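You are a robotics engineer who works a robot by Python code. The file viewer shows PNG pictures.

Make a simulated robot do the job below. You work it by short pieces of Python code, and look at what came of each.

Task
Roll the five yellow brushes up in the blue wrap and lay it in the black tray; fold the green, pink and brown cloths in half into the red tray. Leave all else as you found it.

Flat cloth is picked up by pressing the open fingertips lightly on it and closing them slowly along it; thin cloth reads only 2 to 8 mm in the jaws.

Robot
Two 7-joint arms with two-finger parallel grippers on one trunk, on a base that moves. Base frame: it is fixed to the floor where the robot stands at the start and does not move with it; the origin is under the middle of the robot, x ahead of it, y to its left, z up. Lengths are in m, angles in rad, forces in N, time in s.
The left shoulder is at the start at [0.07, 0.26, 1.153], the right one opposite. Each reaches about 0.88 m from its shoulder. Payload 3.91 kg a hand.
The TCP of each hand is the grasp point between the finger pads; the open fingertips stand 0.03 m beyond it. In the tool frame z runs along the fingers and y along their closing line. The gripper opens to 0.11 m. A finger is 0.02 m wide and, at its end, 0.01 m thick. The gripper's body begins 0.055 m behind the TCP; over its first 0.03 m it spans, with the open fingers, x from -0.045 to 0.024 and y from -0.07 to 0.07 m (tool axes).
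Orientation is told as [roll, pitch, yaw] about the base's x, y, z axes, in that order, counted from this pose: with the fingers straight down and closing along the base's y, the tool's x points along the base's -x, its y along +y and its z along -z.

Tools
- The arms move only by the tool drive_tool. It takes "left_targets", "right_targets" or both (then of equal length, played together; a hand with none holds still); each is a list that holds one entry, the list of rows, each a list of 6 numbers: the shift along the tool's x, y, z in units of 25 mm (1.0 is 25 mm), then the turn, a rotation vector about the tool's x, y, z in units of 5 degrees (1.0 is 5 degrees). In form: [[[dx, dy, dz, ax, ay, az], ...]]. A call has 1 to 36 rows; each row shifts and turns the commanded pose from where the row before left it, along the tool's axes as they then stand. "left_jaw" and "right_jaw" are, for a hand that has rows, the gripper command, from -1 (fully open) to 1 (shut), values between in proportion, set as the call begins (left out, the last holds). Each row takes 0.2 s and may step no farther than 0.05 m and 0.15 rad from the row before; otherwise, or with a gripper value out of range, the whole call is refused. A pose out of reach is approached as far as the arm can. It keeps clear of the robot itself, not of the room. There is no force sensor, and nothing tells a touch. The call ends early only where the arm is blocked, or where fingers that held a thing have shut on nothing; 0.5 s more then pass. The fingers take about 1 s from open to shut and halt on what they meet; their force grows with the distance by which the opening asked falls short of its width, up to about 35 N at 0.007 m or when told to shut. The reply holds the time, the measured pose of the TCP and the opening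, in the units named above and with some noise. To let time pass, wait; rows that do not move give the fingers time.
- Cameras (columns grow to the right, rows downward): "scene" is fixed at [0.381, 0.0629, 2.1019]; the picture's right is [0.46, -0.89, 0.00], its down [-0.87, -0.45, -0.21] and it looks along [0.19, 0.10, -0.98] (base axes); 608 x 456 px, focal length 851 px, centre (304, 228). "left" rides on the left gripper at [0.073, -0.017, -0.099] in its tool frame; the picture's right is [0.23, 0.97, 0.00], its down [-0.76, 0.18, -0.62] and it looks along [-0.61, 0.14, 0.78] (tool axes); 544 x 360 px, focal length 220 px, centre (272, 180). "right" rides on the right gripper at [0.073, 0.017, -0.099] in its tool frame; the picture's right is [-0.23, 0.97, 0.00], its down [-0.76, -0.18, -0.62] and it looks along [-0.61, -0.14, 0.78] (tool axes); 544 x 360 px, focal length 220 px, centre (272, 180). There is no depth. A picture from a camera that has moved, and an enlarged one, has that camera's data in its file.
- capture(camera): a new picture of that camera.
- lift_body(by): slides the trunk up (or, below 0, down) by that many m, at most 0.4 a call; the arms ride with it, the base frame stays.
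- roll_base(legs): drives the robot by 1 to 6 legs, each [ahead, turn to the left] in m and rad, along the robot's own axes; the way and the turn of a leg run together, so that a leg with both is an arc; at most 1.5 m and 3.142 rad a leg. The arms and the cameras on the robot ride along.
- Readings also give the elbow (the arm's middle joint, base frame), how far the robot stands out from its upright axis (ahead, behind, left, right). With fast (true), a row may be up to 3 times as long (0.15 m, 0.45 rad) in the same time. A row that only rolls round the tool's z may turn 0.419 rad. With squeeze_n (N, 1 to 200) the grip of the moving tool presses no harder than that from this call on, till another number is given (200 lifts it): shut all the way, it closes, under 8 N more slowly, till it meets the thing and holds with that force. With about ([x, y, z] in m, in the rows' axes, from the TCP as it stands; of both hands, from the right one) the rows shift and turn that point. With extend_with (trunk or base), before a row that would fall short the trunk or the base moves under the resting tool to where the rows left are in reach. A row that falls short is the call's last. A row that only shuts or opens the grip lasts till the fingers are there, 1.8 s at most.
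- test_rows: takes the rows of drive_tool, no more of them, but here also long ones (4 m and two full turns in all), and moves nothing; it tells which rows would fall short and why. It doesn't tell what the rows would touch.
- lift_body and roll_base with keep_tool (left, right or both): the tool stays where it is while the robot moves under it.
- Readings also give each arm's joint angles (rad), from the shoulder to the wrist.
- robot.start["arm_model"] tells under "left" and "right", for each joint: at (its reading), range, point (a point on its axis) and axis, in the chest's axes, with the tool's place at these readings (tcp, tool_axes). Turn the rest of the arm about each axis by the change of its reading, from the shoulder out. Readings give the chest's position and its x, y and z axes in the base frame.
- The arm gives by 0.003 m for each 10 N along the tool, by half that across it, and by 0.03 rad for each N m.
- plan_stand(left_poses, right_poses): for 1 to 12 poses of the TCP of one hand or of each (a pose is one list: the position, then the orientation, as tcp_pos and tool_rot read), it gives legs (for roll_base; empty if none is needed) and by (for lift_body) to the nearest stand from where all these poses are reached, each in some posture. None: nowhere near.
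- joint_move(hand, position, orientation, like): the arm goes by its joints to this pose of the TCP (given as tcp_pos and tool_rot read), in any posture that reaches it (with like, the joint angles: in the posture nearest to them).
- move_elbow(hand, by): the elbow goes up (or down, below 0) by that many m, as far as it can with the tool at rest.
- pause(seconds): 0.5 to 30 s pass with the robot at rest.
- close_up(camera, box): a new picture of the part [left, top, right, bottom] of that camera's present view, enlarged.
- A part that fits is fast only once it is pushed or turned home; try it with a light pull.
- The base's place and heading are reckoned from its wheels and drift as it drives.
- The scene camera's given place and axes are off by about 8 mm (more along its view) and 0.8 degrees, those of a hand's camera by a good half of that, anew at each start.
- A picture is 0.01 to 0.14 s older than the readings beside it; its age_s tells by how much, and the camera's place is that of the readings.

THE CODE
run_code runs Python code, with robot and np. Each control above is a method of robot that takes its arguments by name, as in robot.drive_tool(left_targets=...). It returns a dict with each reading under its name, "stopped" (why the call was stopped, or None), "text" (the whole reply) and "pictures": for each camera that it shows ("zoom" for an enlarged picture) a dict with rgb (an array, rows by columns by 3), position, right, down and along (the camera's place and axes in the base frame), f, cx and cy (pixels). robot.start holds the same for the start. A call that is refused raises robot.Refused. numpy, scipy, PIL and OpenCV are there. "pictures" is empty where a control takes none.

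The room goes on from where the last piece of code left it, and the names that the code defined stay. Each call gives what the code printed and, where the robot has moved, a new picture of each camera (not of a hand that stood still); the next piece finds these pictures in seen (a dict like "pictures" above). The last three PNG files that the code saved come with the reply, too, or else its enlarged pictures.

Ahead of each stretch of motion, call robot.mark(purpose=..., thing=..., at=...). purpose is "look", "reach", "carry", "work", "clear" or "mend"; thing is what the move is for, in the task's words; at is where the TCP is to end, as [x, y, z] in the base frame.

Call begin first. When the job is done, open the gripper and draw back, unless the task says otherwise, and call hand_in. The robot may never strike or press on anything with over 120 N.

Request:
begin()

```text
The code runs in /workdir/runs/start0.
clock: 0.0
left_tcp_pos: [0.4416, 0.4636, 1.0119]
left_tool_rot: [0.0, 0.0, -0.002]
left_gripper_width: 0.11
left_joint angles: [-0.506, 2.318, 0.302, 1.97, -1.005, 0.459, 2.412]
left_elbow: [0.2239, 0.531, 1.37]
right_tcp_pos: [0.3151, 0.0269, 0.9769]
right_tool_rot: [0.0, 0.002, 0.0]
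right_gripper_width: 0.11
right_joint angles: [2.028, -0.12, -1.662, 2.161, -1.189, 0.295, -2.395]
right_elbow: [0.405, -0.184, 1.315]
trunk travel left (down, up): [-0.663, 0.277]
robot x, y, heading: [-0.0023, -0.0017, 0.003]
stands out: [0.5, 0.28, 0.62, 0.32]
chest position: [0.0002, 0.0003, 1.1528]
chest axes: [[1.0, 0.0, -0.0001], [0.0, 1.0, -0.0002], [0.0001, 0.0002, 1.0]]
at 0 s; pictures: scene, right, left
```

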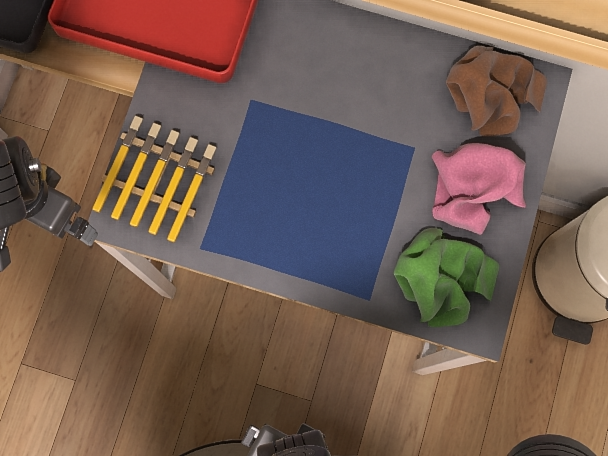

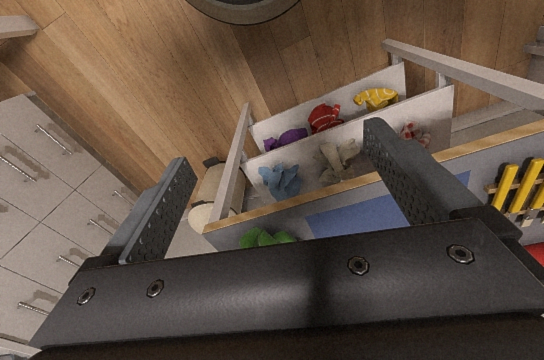

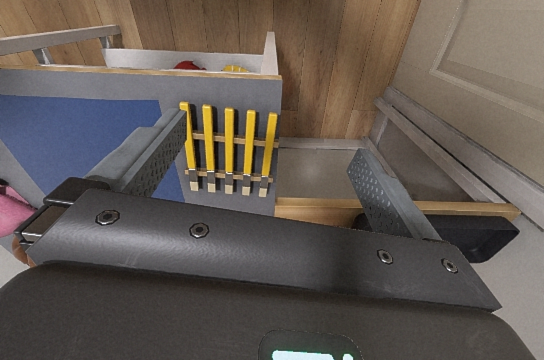

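```python
import numpy as np, json
from PIL import Image
print(robot.start.keys())
for k,v in robot.start.items():
    if k not in ('pictures','text'): print(k, v)
for c,p in robot.start['pictures'].items():
    print(c, {k:v for k,v in p.items() if k!='rgb'})
p=robot.start['pictures']['scene']
Image.fromarray(p['rgb']).resize((1216,912),Image.LANCZOS).save('scene0.png')
Image.fromarray(robot.start['pictures']['left']['rgb']).resize((1088,720),Image.LANCZOS).save('left0.png')
Image.fromarray(robot.start['pictures']['right']['rgb']).resize((1088,720),Image.LANCZOS).save('right0.png')
```

```text
dict_keys(['stopped', 'text', 'clock', 'left_tcp_pos', 'left_tool_rot', 'left_gripper_width', 'left_joint angles', 'left_elbow', 'right_tcp_pos', 'right_tool_rot', 'right_gripper_width', 'right_joint angles', 'right_elbow', 'trunk travel left (down, up)', 'robot x, y, heading', 'stands out', 'chest position', 'chest axes', 'pictures', 'arm_model'])
stopped None
clock 0.0
left_tcp_pos [0.4416, 0.4636, 1.0119]
left_tool_rot [0.0, 0.0, -0.002]
left_gripper_width 0.11
left_joint angles [-0.506, 2.318, 0.302, 1.97, -1.005, 0.459, 2.412]
left_elbow [0.2239, 0.531, 1.37]
right_tcp_pos [0.3151, 0.0269, 0.9769]
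right_tool_rot [0.0, 0.002, 0.0]
right_gripper_width 0.11
right_joint angles [2.028, -0.12, -1.662, 2.161, -1.189, 0.295, -2.395]
right_elbow [0.405, -0.184, 1.315]
trunk travel left (down, up) [-0.663, 0.277]
robot x, y, heading [-0.0023, -0.0017, 0.003]
stands out [0.5, 0.28, 0.62, 0.32]
chest position [0.0002, 0.0003, 1.1528]
chest axes [[1.0, 0.0, -0.0001], [0.0, 1.0, -0.0002], [0.0001, 0.0002, 1.0]]
arm_model {'left': {'at': [-0.50527, 2.3185, 0.30212, 1.97013, -1.00496, 0.45902, 2.41117], 'range': [[-1.15192, 2.96706], [-0.40143, 2.56563], [-2.56563, 2.56563], [0.03491, 2.51327], [-1.46608, 1.46608], [-2.00713, 2.00713], [-3.00197, 3.00197]], 'point': [[0.0698, 0.1875, 0.0001], [0.0698, 0.2599, 0.0001], [0.1072, 0.3431, 0.0677], [0.2236, 0.531, 0.217], [0.4158, 0.4401, 0.119], [0.4414, 0.463, 0.0495], [0.4414, 0.463, -0.0055]], 'axis': [[0.0, -1.0, -0.0002], [0.8751, 0.0001, -0.484], [-0.3291, -0.7331, -0.5952], [-0.0784, 0.6494, -0.7564], [-0.6691, -0.5967, -0.443], [-0.6659, 0.7461, 0.0007], [0.0006, -0.0004, 1.0]], 'slides': [False, False, False, False, False, False, False], 'tcp': [0.4413, 0.4631, -0.1405], 'tool_axes': [[-1.0, 0.0017, 0.0006], [0.0017, 1.0, 0.0004], [-0.0006, 0.0004, -1.0]]}, 'right': {'at': [2.0286, -0.12025, -1.66138, 2.16072, -1.18892, 0.29496, -2.39512], 'range': [[-1.15192, 2.96706], [-0.40143, 2.56563], [-2.56563, 2.56563], [0.03491, 2.51327], [-1.46608, 1.46608], [-2.00713, 2.00713], [-3.00197, 3.00197]], 'point': [[0.0698, -0.1881, 0.0], [0.0698, -0.2604, 0.0], [0.1709, -0.2468, 0.0499], [0.4047, -0.1844, 0.162], [0.2986, 0.011, 0.0885], [0.3151, 0.0263, 0.0144], [0.315, 0.0264, -0.0406]], 'axis': [[0.0, -1.0, -0.0002], [0.4421, 0.0002, -0.8969], [0.8905, 0.1199, 0.439], [-0.4501, 0.0895, 0.8885], [0.7026, 0.6496, 0.2905], [-0.6792, 0.734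, 0.0014], [-0.0012, 0.0009, -1.0]], 'slides': [False, False, False, False, False, False, False], 'tcp': [0.3148, 0.0265, -0.1756], 'tool_axes': [[-1.0, -0.0001, 0.0012], [-0.0001, 1.0, 0.0009], [-0.0012, 0.0009, -1.0]]}}
scene {'position': array([0.381 , 0.0629, 2.1019]), 'right': array([ 0.4619, -0.8869,  0.    ]), 'down': array([-0.8666, -0.4513, -0.2131]), 'along': array([ 0.189 ,  0.0984, -0.977 ]), 'f': 850.9, 'cx': 304.0, 'cy': 228.0, 'age_s': 0.034}
right {'position': array([0.2425, 0.0444, 1.0755]), 'right': array([ 0.2275,  0.9738, -0.0012]), 'down': array([ 0.7632, -0.1776,  0.6212]), 'along': array([ 0.6047, -0.1423, -0.7836]), 'f': 220.0, 'cx': 272.0, 'cy': 180.0, 'age_s': 0.023}
left {'position': array([0.368 , 0.4474, 1.1111]), 'right': array([-2.248e-01,  9.744e-01, -6.000e-04]), 'down': array([0.7632, 0.1765, 0.6215]), 'along': array([ 0.6057,  0.1393, -0.7834]), 'f': 220.0, 'cx': 272.0, 'cy': 180.0, 'age_s': 0.037}
at 0 s; pictures: scene0.png, left0.png, right0.png
```

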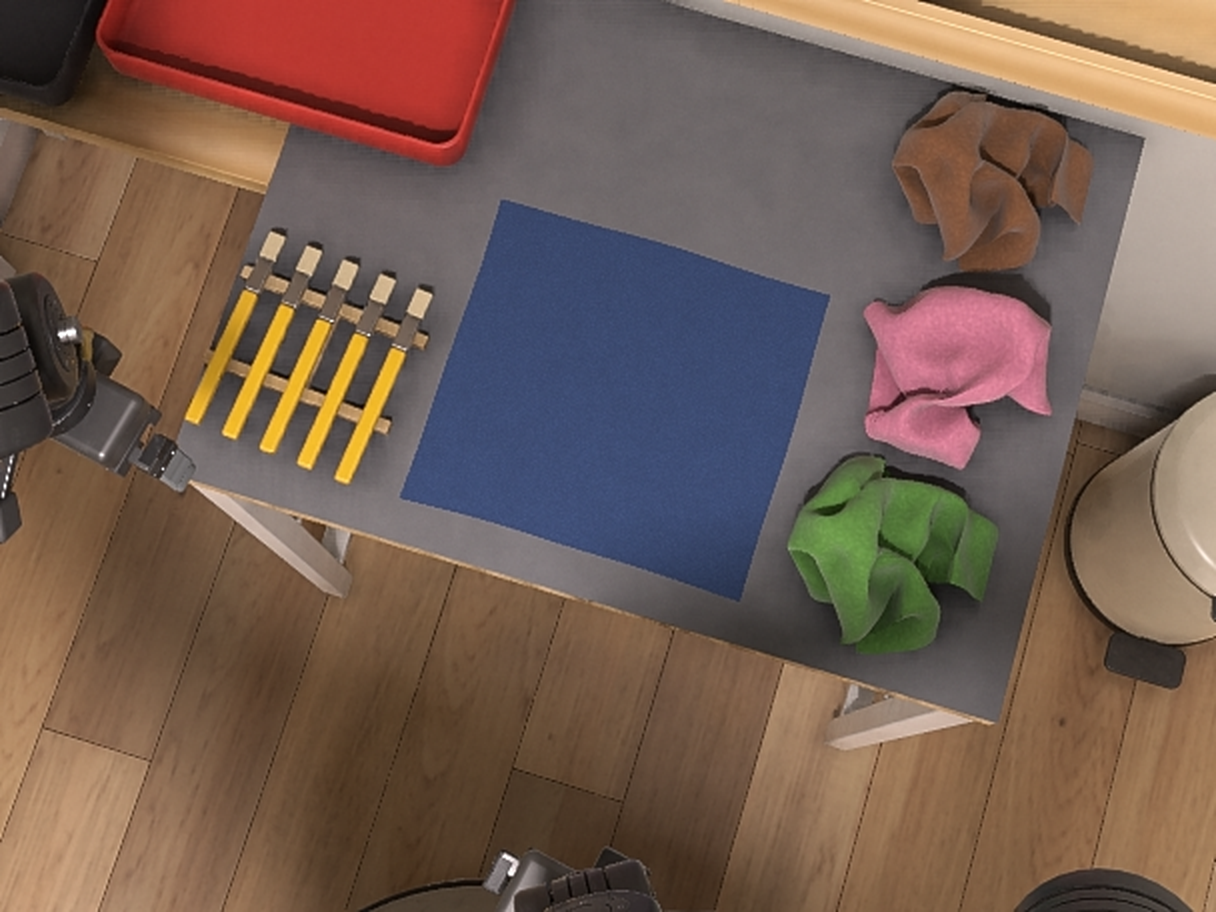

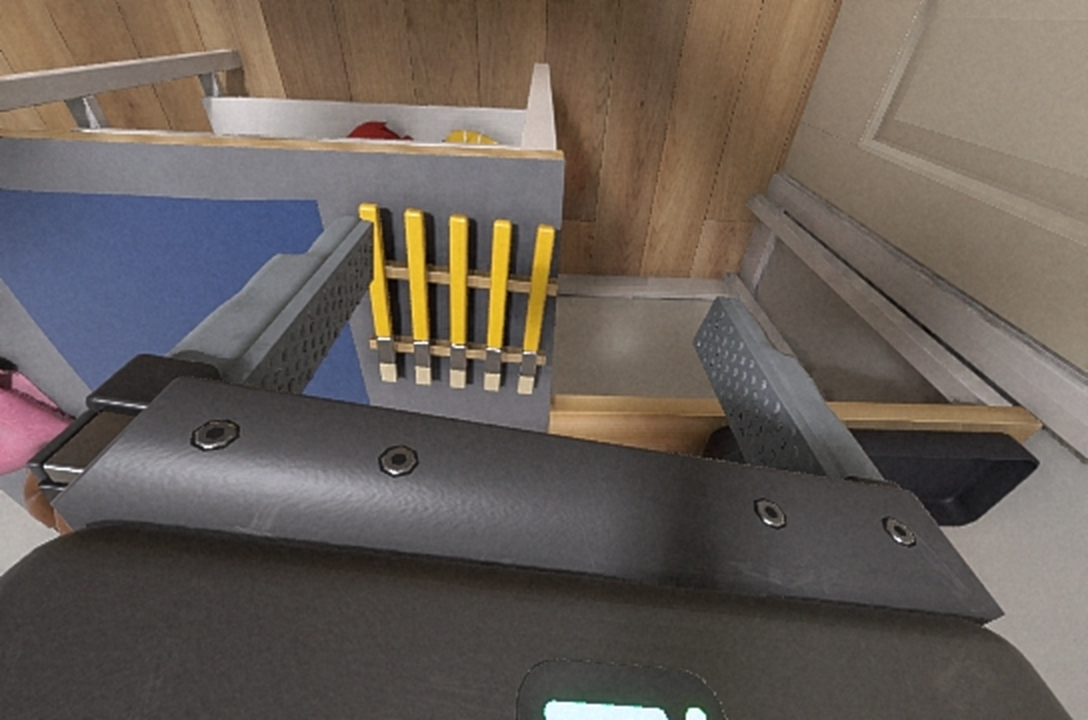

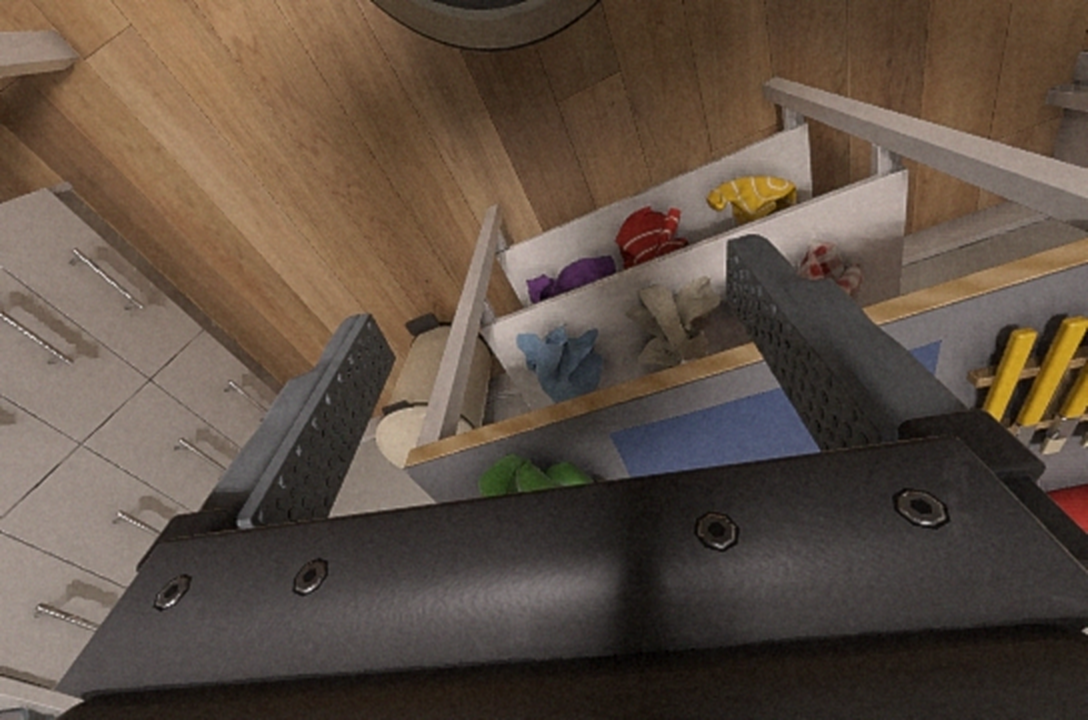

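```python
import cv2
from scipy.spatial.transform import Rotation as Rot
def ray(p,u,v):
    d=np.array(p['along'])+np.array(p['right'])*(u-p['cx'])/p['f']+np.array(p['down'])*(v-p['cy'])/p['f']
    return np.array(p['position']),d/np.linalg.norm(d)
def onz(p,u,v,z):
    o,d=ray(p,u,v); return o+d*(z-o[2])/d[2]
def tri(obs):
    A=np.zeros((3,3));b=np.zeros(3)
    for p,u,v in obs:
        o,d=ray(p,u,v);M=np.eye(3)-np.outer(d,d);A+=M;b+=M@o
    x=np.linalg.solve(A,b)
    res=[np.linalg.norm(np.cross(x-ray(p,u,v)[0],ray(p,u,v)[1])) for p,u,v in obs]
    return x,np.round(res,4)
def proj(p,x):
    d=np.array(x)-np.array(p['position']);z=d@np.array(p['along'])
    return np.array([p['cx']+p['f']*(d@np.array(p['right']))/z,p['cy']+p['f']*(d@np.array(p['down']))/z])
np.set_printoptions(precision=4,suppress=True)
P0=robot.start['pictures'];S0,L0,R0=P0['scene'],P0['left'],P0['right']
print('wrap NL',tri([(S0,201,248),(L0,159.5,100.3),(R0,470.5,170.5)]), tri([(L0,159.5,100.3),(R0,470.5,170.5)]))
print('wrap NR',tri([(S0,370,300),(R0,305.5,217)]))
print('table NR',tri([(S0,499,361),(R0,204,232)]))
print('brush5 end',tri([(S0,171.5,240),(L0,184.5,103),(R0,512,165)]))
print('brush1 end',tri([(S0,96.5,209),(L0,273,113)]))
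for nm,box in [('a',[80,90,232,250]),('b',[380,200,520,340]),('c',[420,30,560,245])]:
    r=robot.close_up(camera='scene',box=box)
    z=r['pictures']['zoom'];print({k:v for k,v in z.items() if k!='rgb'},z['rgb'].shape)
```

```text
wrap NL (array([0.523 , 0.3157, 0.783 ]), array([0.0129, 0.0119, 0.0025])) (array([0.5149, 0.3092, 0.7861]), array([0.0036, 0.0036]))
wrap NR (array([0.5829, 0.0426, 0.7745]), array([0.0088, 0.0088]))
table NR (array([ 0.5854, -0.1763,  0.7742]), array([0.0101, 0.0101]))
brush5 end (array([0.5109, 0.3584, 0.7999]), array([0.0135, 0.0122, 0.0023]))
brush1 end (array([0.5003, 0.4878, 0.7934]), array([0.0147, 0.0147]))
{'position': array([0.381 , 0.0629, 2.1019]), 'right': array([ 0.4619, -0.8869,  0.    ]), 'down': array([-0.8666, -0.4513, -0.2131]), 'along': array([ 0.189 ,  0.0984, -0.977 ]), 'f': 2425.1, 'cx': 725.8, 'cy': 393.3, 'age_s': 0.034} (456, 608, 3)
{'position': array([0.381 , 0.0629, 2.1019]), 'right': array([ 0.4619, -0.8869,  0.    ]), 'down': array([-0.8666, -0.4513, -0.2131]), 'along': array([ 0.189 ,  0.0984, -0.977 ]), 'f': 2771.5, 'cx': -171.5, 'cy': 91.2, 'age_s': 0.034} (456, 608, 3)
{'position': array([0.381 , 0.0629, 2.1019]), 'right': array([ 0.4619, -0.8869,  0.    ]), 'down': array([-0.8666, -0.4513, -0.2131]), 'along': array([ 0.189 ,  0.0984, -0.977 ]), 'f': 1804.7, 'cx': -36.8, 'cy': 419.9, 'age_s': 0.034} (456, 608, 3)
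at 0 s; pictures: 002_zoom.png, 003_zoom.png, 004_zoom.png
```

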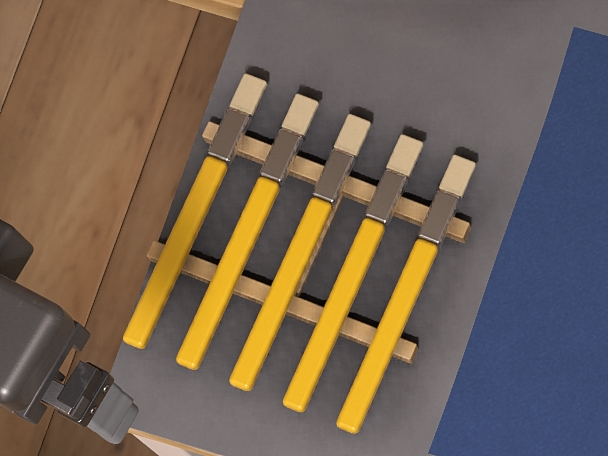

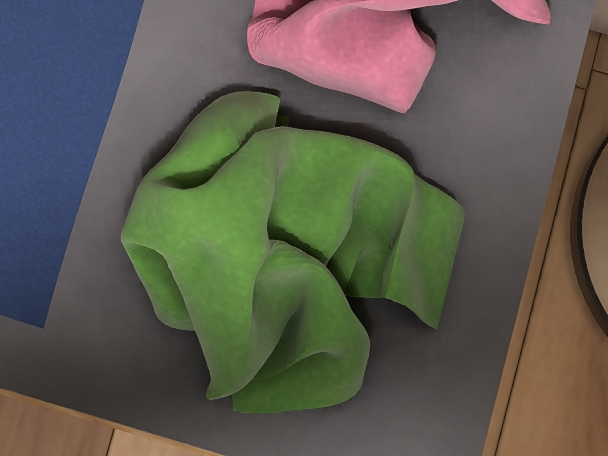

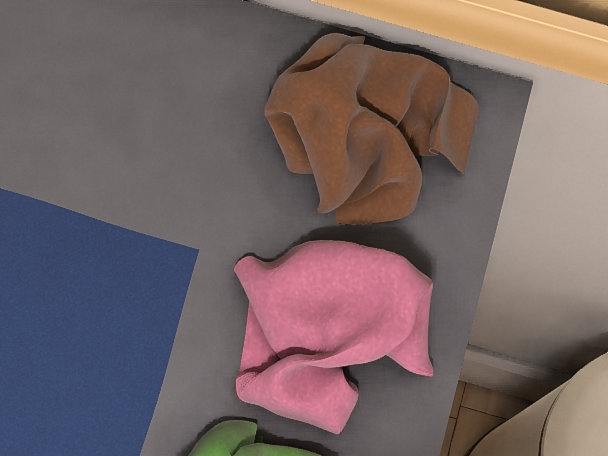

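```python
zt=0.78
for nm,(u,v) in dict(wNL=(201,248),wNR=(370,300),wFR=(414.5,148),wFL=(251,100),tNL=(91,239),tNR=(499,361),tFR=(571.5,69),tFLish=(145,63),redNR=(229,82),redNL=(50,28),redFRish=(256,0),blackNR=(33,51),green=(445,277),pink=(478,187),brown=(495,90),wood1=(132,95),wood2=(0,58)).items():
    print(nm,onz(S0,u,v,zt))
for nm,(u,v) in dict(blk1=(519,229),blk2=(502,217),blk3=(356,216),blk4=(490,261),wood=(276,198),woodL=(519,210),tNL=(281,77)).items():
    print('L',nm,onz(L0,u,v,zt),onz(L0,u,v,zt+0.04))
r=robot.close_up(camera='scene',box=[0,0,280,110])
r=robot.close_up(camera='left',box=[330,170,544,300])
r=robot.close_up(camera='scene',box=[0,170,120,280])
```

```text
wNL [0.5327 0.3256 0.78  ]
wNR [0.5823 0.0515 0.78  ]
wFR [0.8375 0.0983 0.78  ]
wFL [0.7875 0.3728 0.78  ]
tNL [0.4649 0.4873 0.78  ]
tNR [ 0.5896 -0.1666  0.78  ]
tFR [ 1.0808 -0.0726  0.78  ]
tFLish [0.7635 0.5597 0.78  ]
redNR [0.7984 0.4199 0.78  ]
redNL [0.7444 0.7321 0.78  ]
redFRish [0.9488 0.45   0.78  ]
blackNR [0.6959 0.7358 0.78  ]
green [ 0.6691 -0.0367  0.78  ]
pink [ 0.8257 -0.0208  0.78  ]
brown [0.9887 0.0243 0.78  ]
wood1 [0.7047 0.5507 0.78  ]
wood2 [0.6599 0.7779 0.78  ]
L blk1 [0.6364 1.1    0.78  ] [0.6039 1.0212 0.82  ]
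L blk2 [0.6112 1.0261 0.78  ] [0.5818 0.9562 0.82  ]
L blk3 [0.6811 0.7097 0.78  ] [0.6432 0.678  0.82  ]
L blk4 [0.764  1.1451 0.78  ] [0.7161 1.0608 0.82  ]
L wood [0.6681 0.5249 0.78  ] [0.6319 0.5155 0.82  ]
L woodL [0.5846 1.0427 0.78  ] [0.5584 0.9708 0.82  ]
L tNL [0.4417 0.4771 0.78  ] [0.4328 0.4736 0.82  ]
at 0 s; pictures: 005_zoom.png, 006_zoom.png, 007_zoom.png
```

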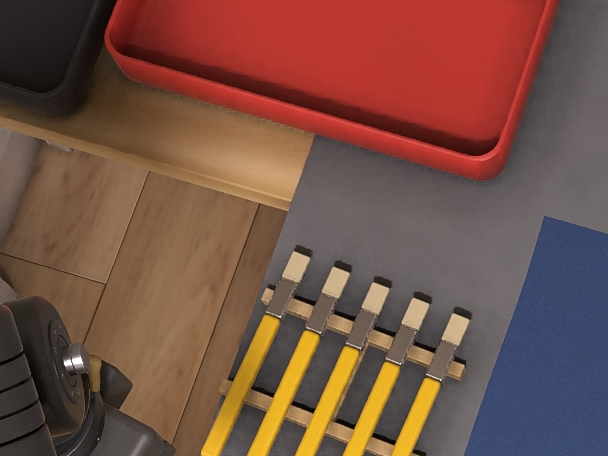

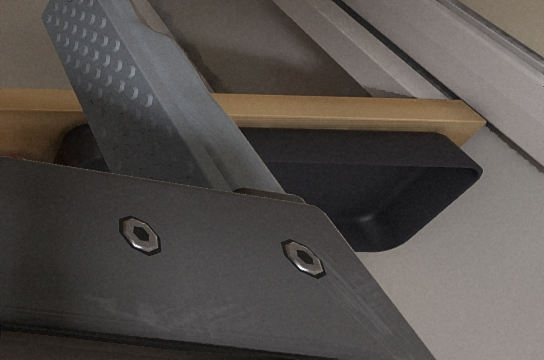

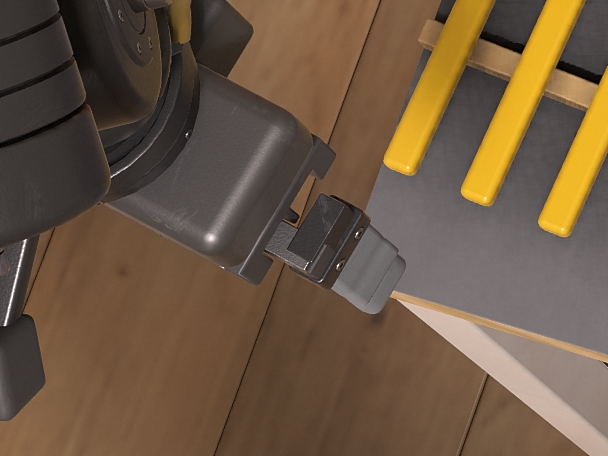

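```python
rL=robot.close_up(camera='left',box=[160,90,296,210])['pictures']['zoom']
rR=robot.close_up(camera='right',box=[440,120,544,240])['pictures']['zoom']
rS=robot.close_up(camera='scene',box=[90,110,225,245])['pictures']['zoom']
for z,n in ((rL,'zl'),(rR,'zr'),(rS,'zs')):
    print({k:v for k,v in z.items() if k in('f','cx','cy')},z['rgb'].shape)
    im=Image.fromarray(z['rgb']);im.resize((im.width*2,im.height*2),Image.LANCZOS).save(n+'.png')
```

```text
{'f': 659.9, 'cx': 404.0, 'cy': 270.0} (360, 544, 3)
{'f': 659.9, 'cx': -272.0, 'cy': 180.0} (360, 544, 3)
{'f': 2874.2, 'cx': 798.8, 'cy': 398.6} (456, 608, 3)
at 0 s; pictures: zl.png, zr.png, zs.png
```

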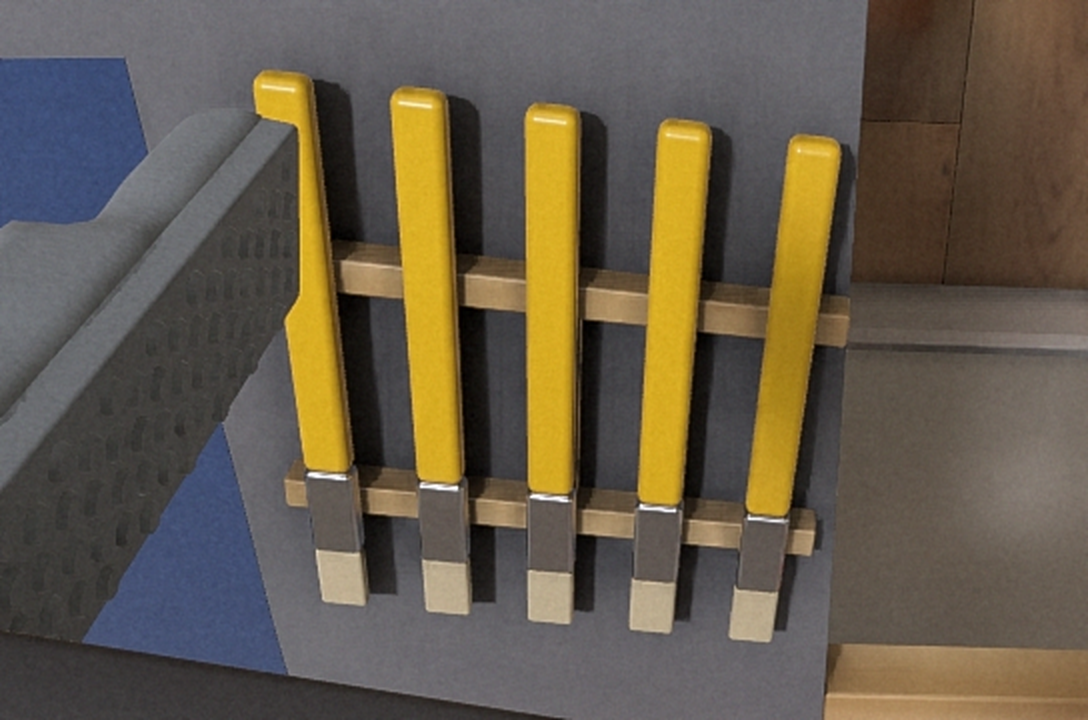

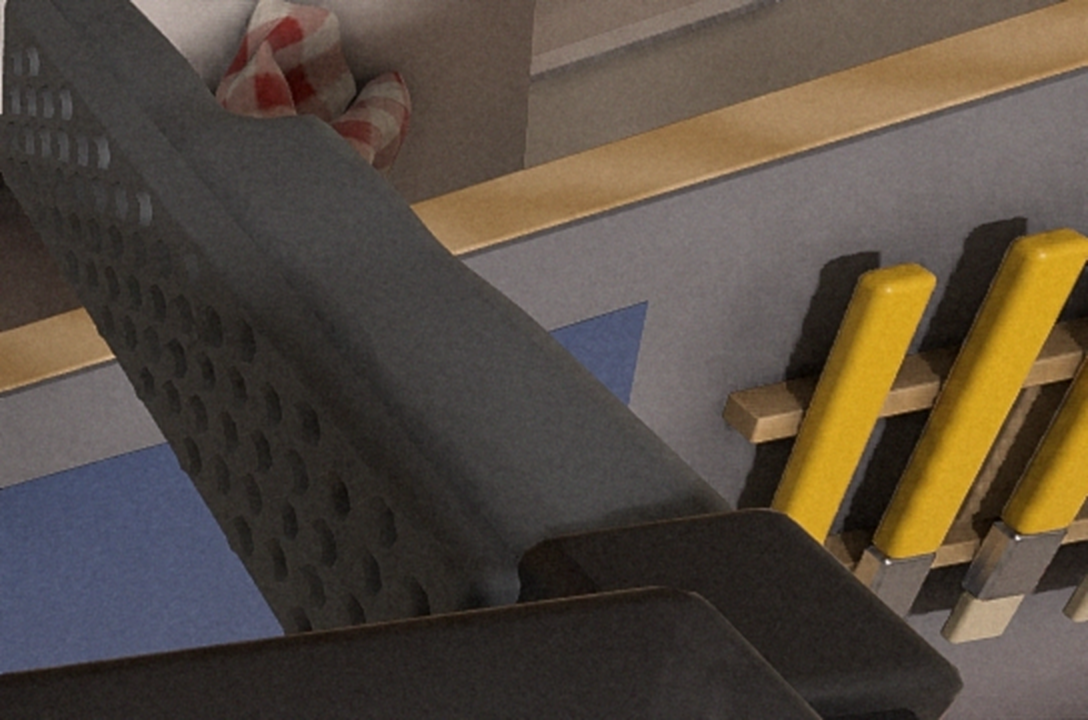

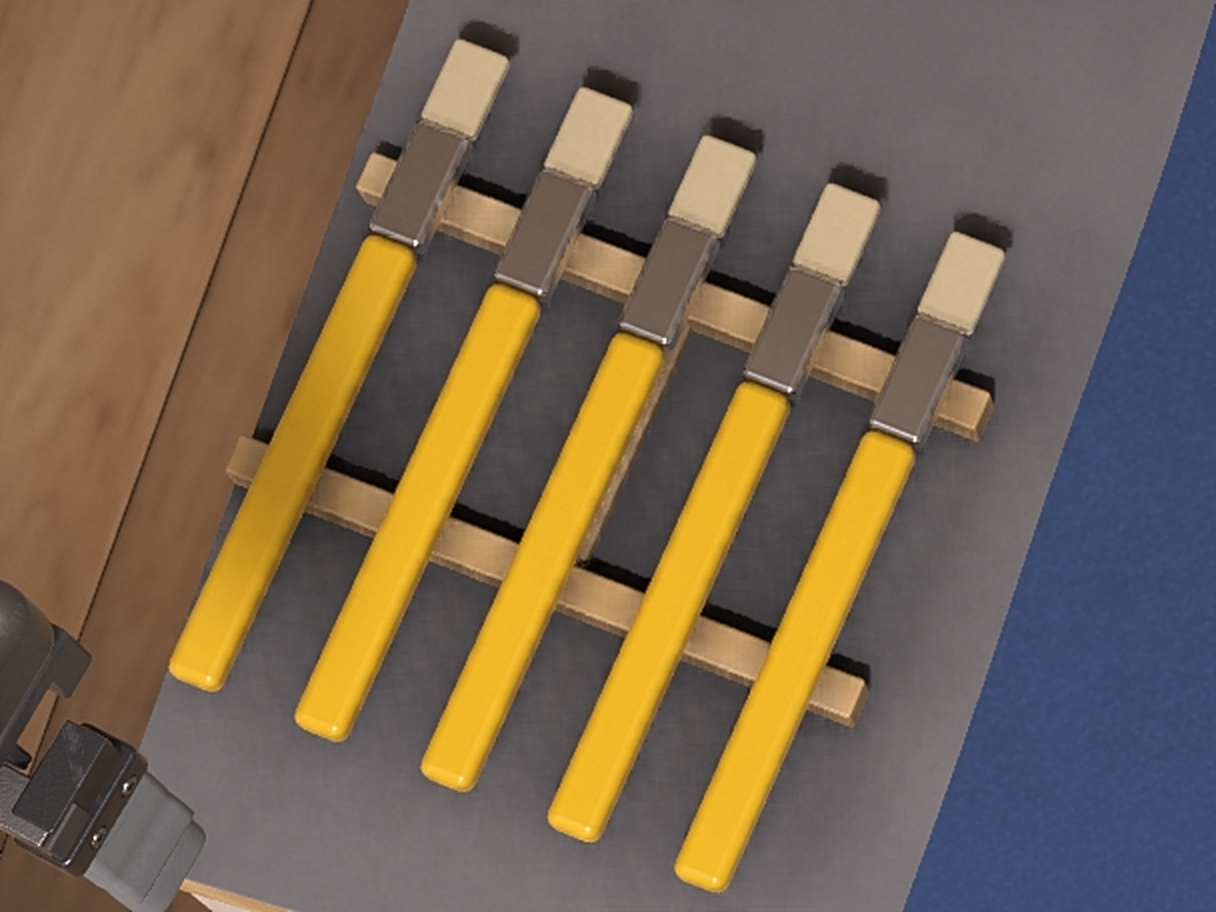

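```python
from scipy.optimize import least_squares
def sub(z,u,v,s=2): return (z,u/s,v/s)
feat={}
# ferrule/bristle border centre (top face) and handle/ferrule border centre, brush 1(left)..5(right)
fs=[(449,129),(573,178),(697,226),(821,275),(945,325)]; fl=[(755,590),(653,581),(549,571),(446,561),(339,551)]
for i in range(5): feat['fb%d'%(i+1)]=[sub(rS,*fs[i]),sub(rL,*fl[i])]
feat['fb4'].append(sub(rR,998,597))
hs=[(196,677),(323,727),(449,777),(576,827),(702,877)];hl=[(815,148),(685,131),(552,115),(418,99),(283,82)]
for i in range(5): feat['he%d'%(i+1)]=[sub(rS,*hs[i]),sub(rL,*hl[i])]
feat['he5'].append(sub(rR,900,277));feat['he4'].append(sub(rR,1050,243))
feat['wNL']=[(S0,201,248),sub(rL,126,58),sub(rR,648,301)]
feat['wNR']=[(S0,370,300),(R0,305.7,217.3)]
feat['tNR']=[(S0,499,359.5),(R0,204.5,233)]
feat['junction']=[(S0,132.8,95),sub(rL,829,645)]
for k,o in feat.items(): print(k,*tri(o))
print('base rim',[onz(R0,245,25,z) for z in (0,0.1,0.2,0.3)])
print('wall foot',onz(L0,385,95,0),onz(L0,418,0,0), onz(L0,280,140,0),onz(L0,365,138,0))
print('legs',onz(R0,384,43,0),onz(R0,247,103,0),onz(L0,270,33,0))
print('fingertip',proj(S0,[0.4416,0.4636-0.06,0.982]))
```

```text
fb1 [0.6494 0.504  0.7871] [0.0117 0.0117]
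fb2 [0.6505 0.4705 0.7913] [0.0119 0.0119]
fb3 [0.6519 0.4375 0.7947] [0.0122 0.0122]
fb4 [0.6412 0.4091 0.8133] [0.0158 0.0138 0.0121]
fb5 [0.6552 0.3733 0.7997] [0.0121 0.0121]
he1 [0.4998 0.4871 0.797 ] [0.0127 0.0127]
he2 [0.5013 0.4539 0.8035] [0.0128 0.0128]
he3 [0.5032 0.4218 0.8081] [0.0126 0.0126]
he4 [0.5083 0.39   0.8011] [0.0131 0.0122 0.0019]
he5 [0.5113 0.3585 0.8015] [0.0131 0.012  0.0024]
wNL [0.5222 0.3151 0.784 ] [0.0137 0.0124 0.0025]
wNR [0.5827 0.0428 0.7755] [0.0087 0.0087]
tNR [ 0.5871 -0.1752  0.7757] [0.0103 0.0103]
junction [0.7106 0.5478 0.7409] [0.0154 0.0154]
base rim [array([ 0.2769, -0.076 ,  0.    ]), array([ 0.2737, -0.0648,  0.1   ]), array([ 0.2705, -0.0536,  0.2   ]), array([ 0.2673, -0.0424,  0.3   ])]
wall foot [0.58   1.0677 0.    ] [0.2236 0.999  0.    ] [0.9366 0.6242 0.    ] [0.8174 1.0847 0.    ]
legs [0.4677 0.4706 0.    ] [ 0.5775 -0.1606  0.    ] [0.4586 0.459  0.    ]
fingertip [ 99.1963 252.1848]
at 0 s; pictures: none, as the robot has not moved
```

```python
R_0=np.diag([-1.,1,-1])
def rpy2R(r): return Rot.from_euler('xyz',r).as_matrix()@R_0
def R2rpy(R): return Rot.from_matrix(R@R_0).as_euler('xyz')
def camkind(p):
    if 'kind' in p: return p['kind']
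    return 'scene' if p['position'][2]>2.0 else None
for p,k in ((S0,'scene'),(rS,'scene'),(L0,'left'),(rL,'left'),(R0,'right'),(rR,'right')): p['kind']=k
CAL={k:np.zeros(6) for k in('scene','left','right')}
def corr(p,c=None):
    c=CAL[camkind(p)] if c is None else c
    A=np.array([p['right'],p['down'],p['along']]).T
    U,_,Vt=np.linalg.svd(A);A=U@Vt
    A2=A@Rot.from_rotvec(c[3:]).as_matrix()
    q=dict(p);q['position']=np.array(p['position'])+A@c[:3];q['right'],q['down'],q['along']=A2.T
    return q
zf=robot.close_up(camera='scene',box=[60,205,120,250])['pictures']['zoom'];zf['kind']='scene'
print(zf['f'],zf['cx'],zf['cy'])
zl2=robot.close_up(camera='left',box=[130,70,400,200])['pictures']['zoom'];zl2['kind']='left'
zr2=robot.close_up(camera='right',box=[140,100,420,230])['pictures']['zoom'];zr2['kind']='right'
for z,n in ((zf,'a'),(zl2,'b'),(zr2,'c')):
    im=Image.fromarray(z['rgb']);im=im.resize((im.width*2,im.height*2),Image.LANCZOS);a=np.array(im)
    for h in('left','right'):
        Rm=rpy2R(robot.start[h+'_tool_rot']);t=np.array(robot.start[h+'_tcp_pos'])
        for sy in(-1,1):
            for dx in(-.01,.01):
                for dy in (0.055,0.065):
                    uv=proj(z,t+Rm@[dx,sy*dy,0.03])*2
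                    if abs(uv).max()<3000: cv2.circle(a,(int(uv[0]),int(uv[1])),3,(255,0,0),-1)
    Image.fromarray(a).save(n+'.png')
```

```text
8622.5 2472.5 233.1
at 0 s; pictures: a.png, b.png, c.png
```

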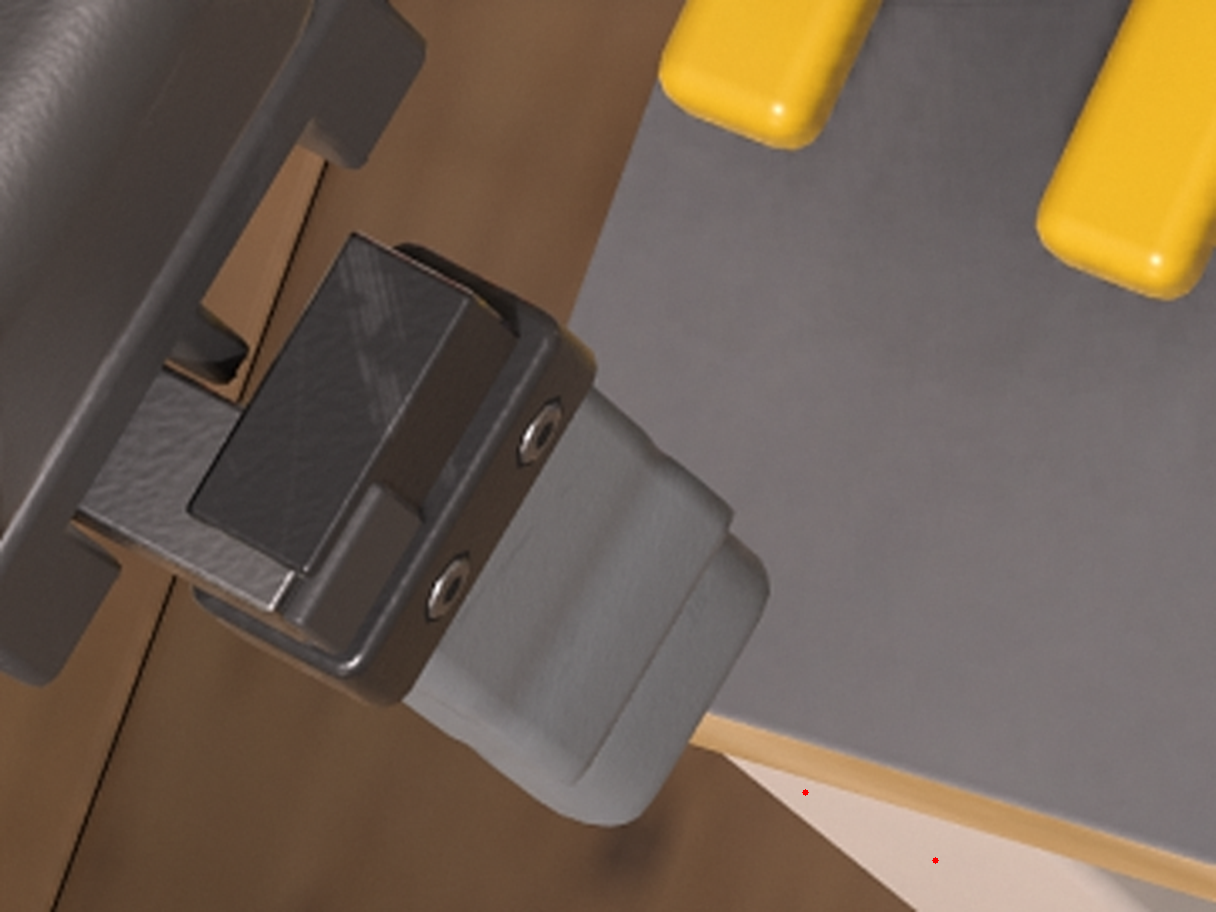

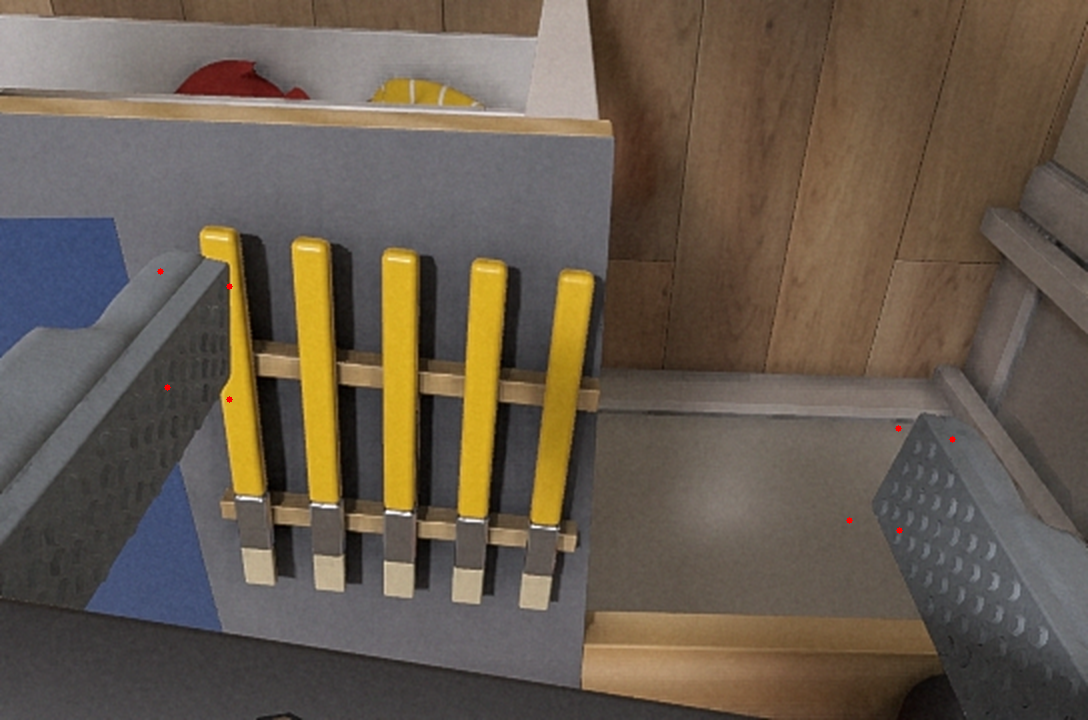

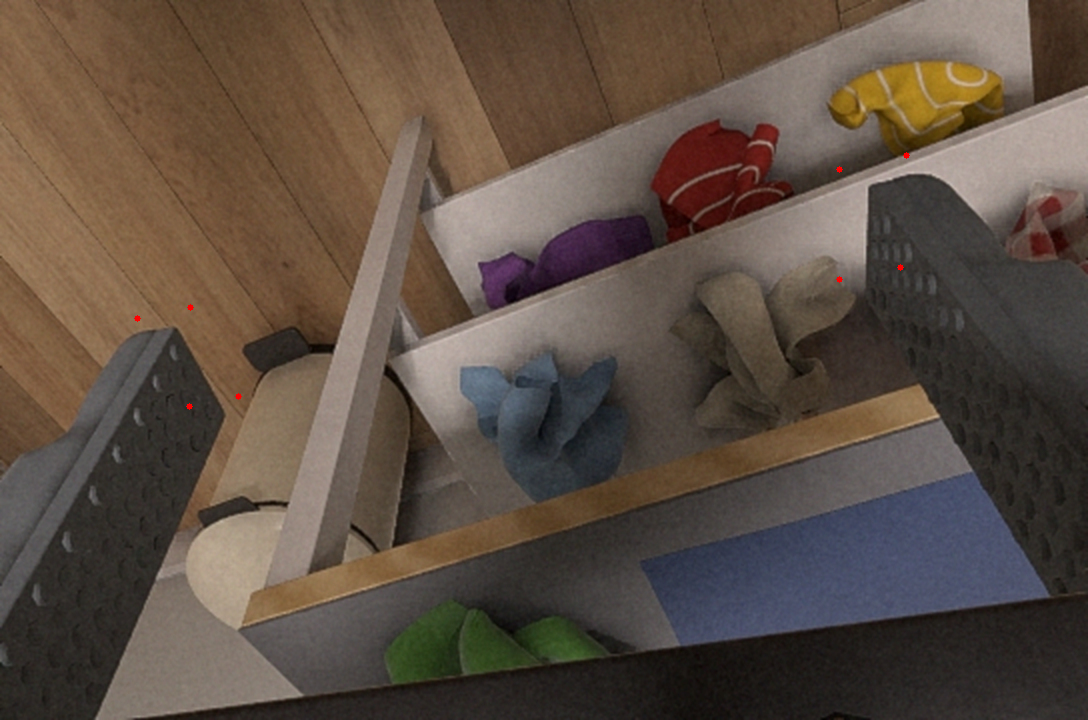

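```python
def toolpt(r,h,v): return np.array(r[h+'_tcp_pos'])+rpy2R(r[h+'_tool_rot'])@np.array(v)
tipobs=[('left',zl2,(1,-1),(228,262)),('left',zl2,(-1,-1),(228,381)),('left',zl2,(1,1),(921,415)),('left',zl2,(-1,1),(873,503)),
        ('right',zr2,(1,-1),(175,328)),('right',zr2,(-1,-1),(224,412)),('right',zr2,(1,1),(868,186)),('right',zr2,(-1,1),(866,305))]
known=[(zf,toolpt(robot.start,'left',[0,-0.066,0.027]),(356,357.5),0.002)]
feat['wNR'].append(sub(zr2,641,562)); feat['tNR'][1]=sub(zr2,241,628)
groups={'table':['wNL','wNR','tNR','junction'],'btop':[k for k in feat if k[:2] in('fb','he')]}
def BA(feat,groups,known,verbose=True):
    names=list(feat);X0=np.array([tri([(corr(p),u,v) for p,u,v in feat[k]])[0] for k in names])
    def unpack(x): return {'scene':x[:6],'left':x[6:12],'right':x[12:18]},x[18:21],x[21:].reshape(-1,3)
    def res(x):
        C,g,X=unpack(x);r=[]
        r+=list(C['scene']/np.array([.006,.006,.012,.012,.012,.012]))
        for h in('left','right'): r+=list(C[h]/np.array([.003,.003,.005,.007,.007,.007]))
        r+=list((g-[.0105,.055,.03])/[.001,.001,.0007])
        for h,z,(sx,sy),(u,v) in tipobs:
            r+=list((proj(corr(z,C[h]),toolpt(robot.start,h,[sx*g[0],sy*g[1],g[2]]))-[u/2,v/2])/1.5)
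        for p,Xk,uv,s in known:
            d=np.linalg.norm(Xk-p['position']);r+=list((proj(corr(p,C[p['kind']]),Xk)-uv)/p['f']*d/s)
        for k,Xk in zip(names,X):
            for p,u,v in feat[k]:
                d=np.linalg.norm(Xk-p['position']);s=np.hypot(0.0008,d/p['f']*0.7)
                r+=list((proj(corr(p,C[p['kind']]),Xk)-[u,v])/p['f']*d/s)
        for gname,ks in groups.items():
            zz=np.array([X[names.index(k),2] for k in ks]);r+=list((zz-zz.mean())/0.001)
        return np.array(r)
    s=least_squares(res,np.r_[CAL['scene'],CAL['left'],CAL['right'],.0105,.055,.03,X0.ravel()],x_scale=0.001)
    C,g,X=unpack(s.x);cov=np.linalg.inv(s.jac.T@s.jac);sd=np.sqrt(np.diag(cov))
    if verbose:
        print('cost',2*s.cost,len(s.fun)-len(s.x));print(C,g)
        for i,k in enumerate(names): print(k,X[i],sd[21+3*i:24+3*i])
    return C,dict(zip(names,X))
C,XF=BA(feat,groups,known);CAL.update(C)
```

```text
cost 622.8967690956224 56
{'scene': array([-0.0016, -0.0037, -0.0262, -0.0148,  0.0134, -0.0196]), 'left': array([-0.0048,  0.003 ,  0.0023,  0.0035,  0.0179, -0.0042]), 'right': array([ 0.0043, -0.0028,  0.0061,  0.0094, -0.031 ,  0.0012])} [0.0098 0.0563 0.0298]
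fb1 [0.6401 0.4955 0.7903] [0.0023 0.0017 0.0031]
fb2 [0.6439 0.4632 0.7902] [0.0023 0.0016 0.0031]
fb3 [0.6477 0.4308 0.7901] [0.0024 0.0015 0.0031]
fb4 [0.6431 0.4043 0.7957] [0.0023 0.0013 0.0032]
fb5 [0.6549 0.3664 0.7899] [0.0024 0.0014 0.0031]
he1 [0.4946 0.4788 0.7901] [0.0016 0.0014 0.0031]
he2 [0.4984 0.4463 0.79  ] [0.0016 0.0012 0.0031]
he3 [0.5022 0.4139 0.79  ] [0.0017 0.0012 0.0031]
he4 [0.5095 0.3787 0.7857] [0.0017 0.0011 0.0029]
he5 [0.5123 0.3471 0.7865] [0.0017 0.0011 0.0029]
wNL [0.524  0.3042 0.7661] [0.0018 0.0012 0.0029]
wNR [0.58   0.0241 0.7637] [0.0027 0.0015 0.0031]
tNR [ 0.5894 -0.2043  0.7626] [0.0032 0.003  0.0031]
junction [0.6893 0.5338 0.7616] [0.0028 0.0021 0.0032]
at 0 s; pictures: none, as the robot has not moved
```

```python
feat['fb3'].append(feat['fb4'].pop())
for k in CAL: CAL[k]=np.zeros(6)
groups['table']=['wNL','wNR','tNR']
C,XF=BA(feat,groups,known);CAL.update(C)
for k,o in feat.items(): print(k,tri([(corr(p),u,v) for p,u,v in o])[1])
```

```text
cost 47.00576763919473 55
{'scene': array([-0.0014,  0.001 , -0.0024, -0.015 ,  0.0094,  0.0011]), 'left': array([-0.003 ,  0.0028,  0.0034,  0.0025,  0.0061,  0.0036]), 'right': array([ 0.0003, -0.0041,  0.0067, -0.0002, -0.0052, -0.0069])} [0.0098 0.0558 0.0298]
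fb1 [0.6382 0.4917 0.7942] [0.0022 0.0016 0.003 ]
fb2 [0.6414 0.4597 0.7943] [0.0022 0.0015 0.003 ]
fb3 [0.6444 0.4279 0.7947] [0.0023 0.0014 0.0031]
fb4 [0.6476 0.3962 0.7942] [0.0023 0.0014 0.003 ]
fb5 [0.6505 0.3643 0.7943] [0.0023 0.0013 0.003 ]
he1 [0.4948 0.4776 0.7942] [0.0016 0.0013 0.003 ]
he2 [0.498  0.4455 0.7941] [0.0016 0.0012 0.003 ]
he3 [0.5011 0.4135 0.7942] [0.0016 0.0012 0.003 ]
he4 [0.5044 0.3815 0.7936] [0.0016 0.0011 0.0028]
he5 [0.5074 0.35   0.7939] [0.0016 0.0011 0.0027]
wNL [0.5176 0.3067 0.7771] [0.0017 0.0012 0.0027]
wNR [0.5694 0.0319 0.7778] [0.0026 0.0014 0.0029]
tNR [ 0.5772 -0.1868  0.7771] [0.0031 0.0027 0.0029]
junction [0.6967 0.5326 0.7502] [0.0031 0.0022 0.0044]
fb1 [0.0003 0.0003]
fb2 [0.0005 0.0005]
fb3 [0.0004 0.0004 0.0001]
fb4 [0.0007 0.0007]
fb5 [0.0007 0.0007]
he1 [0.0001 0.0001]
he2 [0.0001 0.0001]
he3 [0.0002 0.0002]
he4 [0.0003 0.0003 0.0002]
he5 [0.0002 0.0002 0.0002]
wNL [0.0012 0.0008 0.0008]
wNR [0.0004 0.0009 0.0006]
tNR [0.0003 0.0003]
junction [0.0031 0.0031]
at 0 s; pictures: none, as the robot has not moved
```

```python
ZT=0.776
Sc=corr(S0)
pts=dict(tNR=(499,359.5),tFR=(571.5,69),tN1=(105,245.5),tL1=(132.8,95),wNL=(201,248),wNR=(370,300),wFR=(414.5,148),wFL=(251,100))
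W={k:onz(Sc,*v,ZT) for k,v in pts.items()}
for k in W: print(k,W[k])
d=W['tN1']-W['tNR'];print(np.degrees(np.arctan2(-d[0],d[1])));d=W['tFR']-W['tNR'];print(np.degrees(np.arctan2(d[1],d[0])))
TH=np.radians(10.8);O=W['tNR'].copy();O[2]=0
RT=Rot.from_euler('z',TH).as_matrix()
def T2W(p): return O+RT@np.array(p,float)
def W2T(p): return RT.T@(np.array(p,float)-O)
for k in W: print(k,W2T(W[k]))
for k in XF: print(k,W2T(XF[k]))
def topview(p,z=None,ur=(-0.1,0.6),vr=(-0.1,1.0),res=0.001,grid=0.05,name='top.png',marks=()):
    z=ZT if z is None else z
    q=corr(p);us=np.arange(ur[1],ur[0],-res);vs=np.arange(vr[1],vr[0],-res)
    V,U=np.meshgrid(vs,us);Pw=np.stack([U,V,np.full_like(U,z)],-1)@RT.T+O
    D=Pw-q['position'];zz=D@q['along'];zz[zz<1e-3]=1e-6
    mx=(q['cx']+q['f']*(D@q['right'])/zz-0.5).astype(np.float32);my=(q['cy']+q['f']*(D@q['down'])/zz-0.5).astype(np.float32)
    a=cv2.remap(np.ascontiguousarray(p['rgb']),mx,my,cv2.INTER_CUBIC)
    if grid:
        b=a.copy()
        for g in np.arange(np.ceil(ur[0]/grid)*grid,ur[1],grid):
            y=int(round((ur[1]-g)/res));cv2.line(b,(0,y),(a.shape[1],y),(255,255,255),1);cv2.putText(a,'%.2f'%g,(2,y-2),0,0.4,(255,255,0),1);cv2.putText(b,'%.2f'%g,(2,y-2),0,0.4,(255,255,0),1)
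        for g in np.arange(np.ceil(vr[0]/grid)*grid,vr[1],grid):
            x=int(round((vr[1]-g)/res));cv2.line(b,(x,0),(x,a.shape[0]),(255,255,255),1);cv2.putText(a,'%.2f'%g,(x+2,12),0,0.4,(255,255,0),1);cv2.putText(b,'%.2f'%g,(x+2,12),0,0.4,(255,255,0),1)
        a=cv2.addWeighted(a,0.78,b,0.22,0)
    for m in marks: cv2.circle(a,(int((vr[1]-m[1])/res),int((ur[1]-m[0])/res)),4,(0,255,255),1)
    if name: Image.fromarray(a).save(name)
    return a
topview(S0,vr=(-0.15,1.05))
topview(L0,ur=(-0.1,0.7),vr=(0.2,1.5),name='topL.png')
print('robot in T',W2T([0,0,0]))
Lc=corr(L0)
for uv in ((385,95),(418,0),(280,140),(365,138)): print(W2T(onz(Lc,*uv,0)))
```

```text
tNR [ 0.5779 -0.1868  0.776 ]
tFR [ 1.0672 -0.0942  0.776 ]
tN1 [0.4531 0.4428 0.776 ]
tL1 [0.6916 0.528  0.776 ]
wNL [0.5194 0.3062 0.776 ]
wNR [0.5687 0.0317 0.776 ]
wFR [0.8239 0.0778 0.776 ]
wFL [0.7736 0.3519 0.776 ]
11.216742597772758
10.726218465075293
tNR [0.    0.    0.776]
tFR [ 0.4979 -0.0006  0.776 ]
tN1 [-0.0047  0.6419  0.776 ]
tL1 [0.2456 0.6808 0.776 ]
wNL [0.0349 0.4952 0.776 ]
wNR [0.0319 0.2163 0.776 ]
wFR [0.2912 0.2139 0.776 ]
wFL [0.2932 0.4926 0.776 ]
fb1 [0.1864 0.6552 0.7942]
fb2 [0.1835 0.6232 0.7943]
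fb3 [0.1805 0.5913 0.7947]
fb4 [0.1777 0.5597 0.7942]
fb5 [0.1745 0.5278 0.7943]
he1 [0.0429 0.6682 0.7942]
he2 [0.0399 0.6361 0.7941]
he3 [0.0371 0.6041 0.7942]
he4 [0.0343 0.572  0.7936]
he5 [0.0313 0.5405 0.7939]
wNL [0.0333 0.4961 0.7771]
wNR [0.0326 0.2165 0.7778]
tNR [-0.0007  0.0002  0.7771]
junction [0.2515 0.6845 0.7502]
robot in T [-0.5327  0.2918  0.    ]
[0.2386 1.2382 0.    ]
[-0.1251  1.2377  0.    ]
[0.5046 0.7347 0.    ]
[0.4751 1.2101 0.    ]
at 0 s; pictures: top.png, topL.png
```

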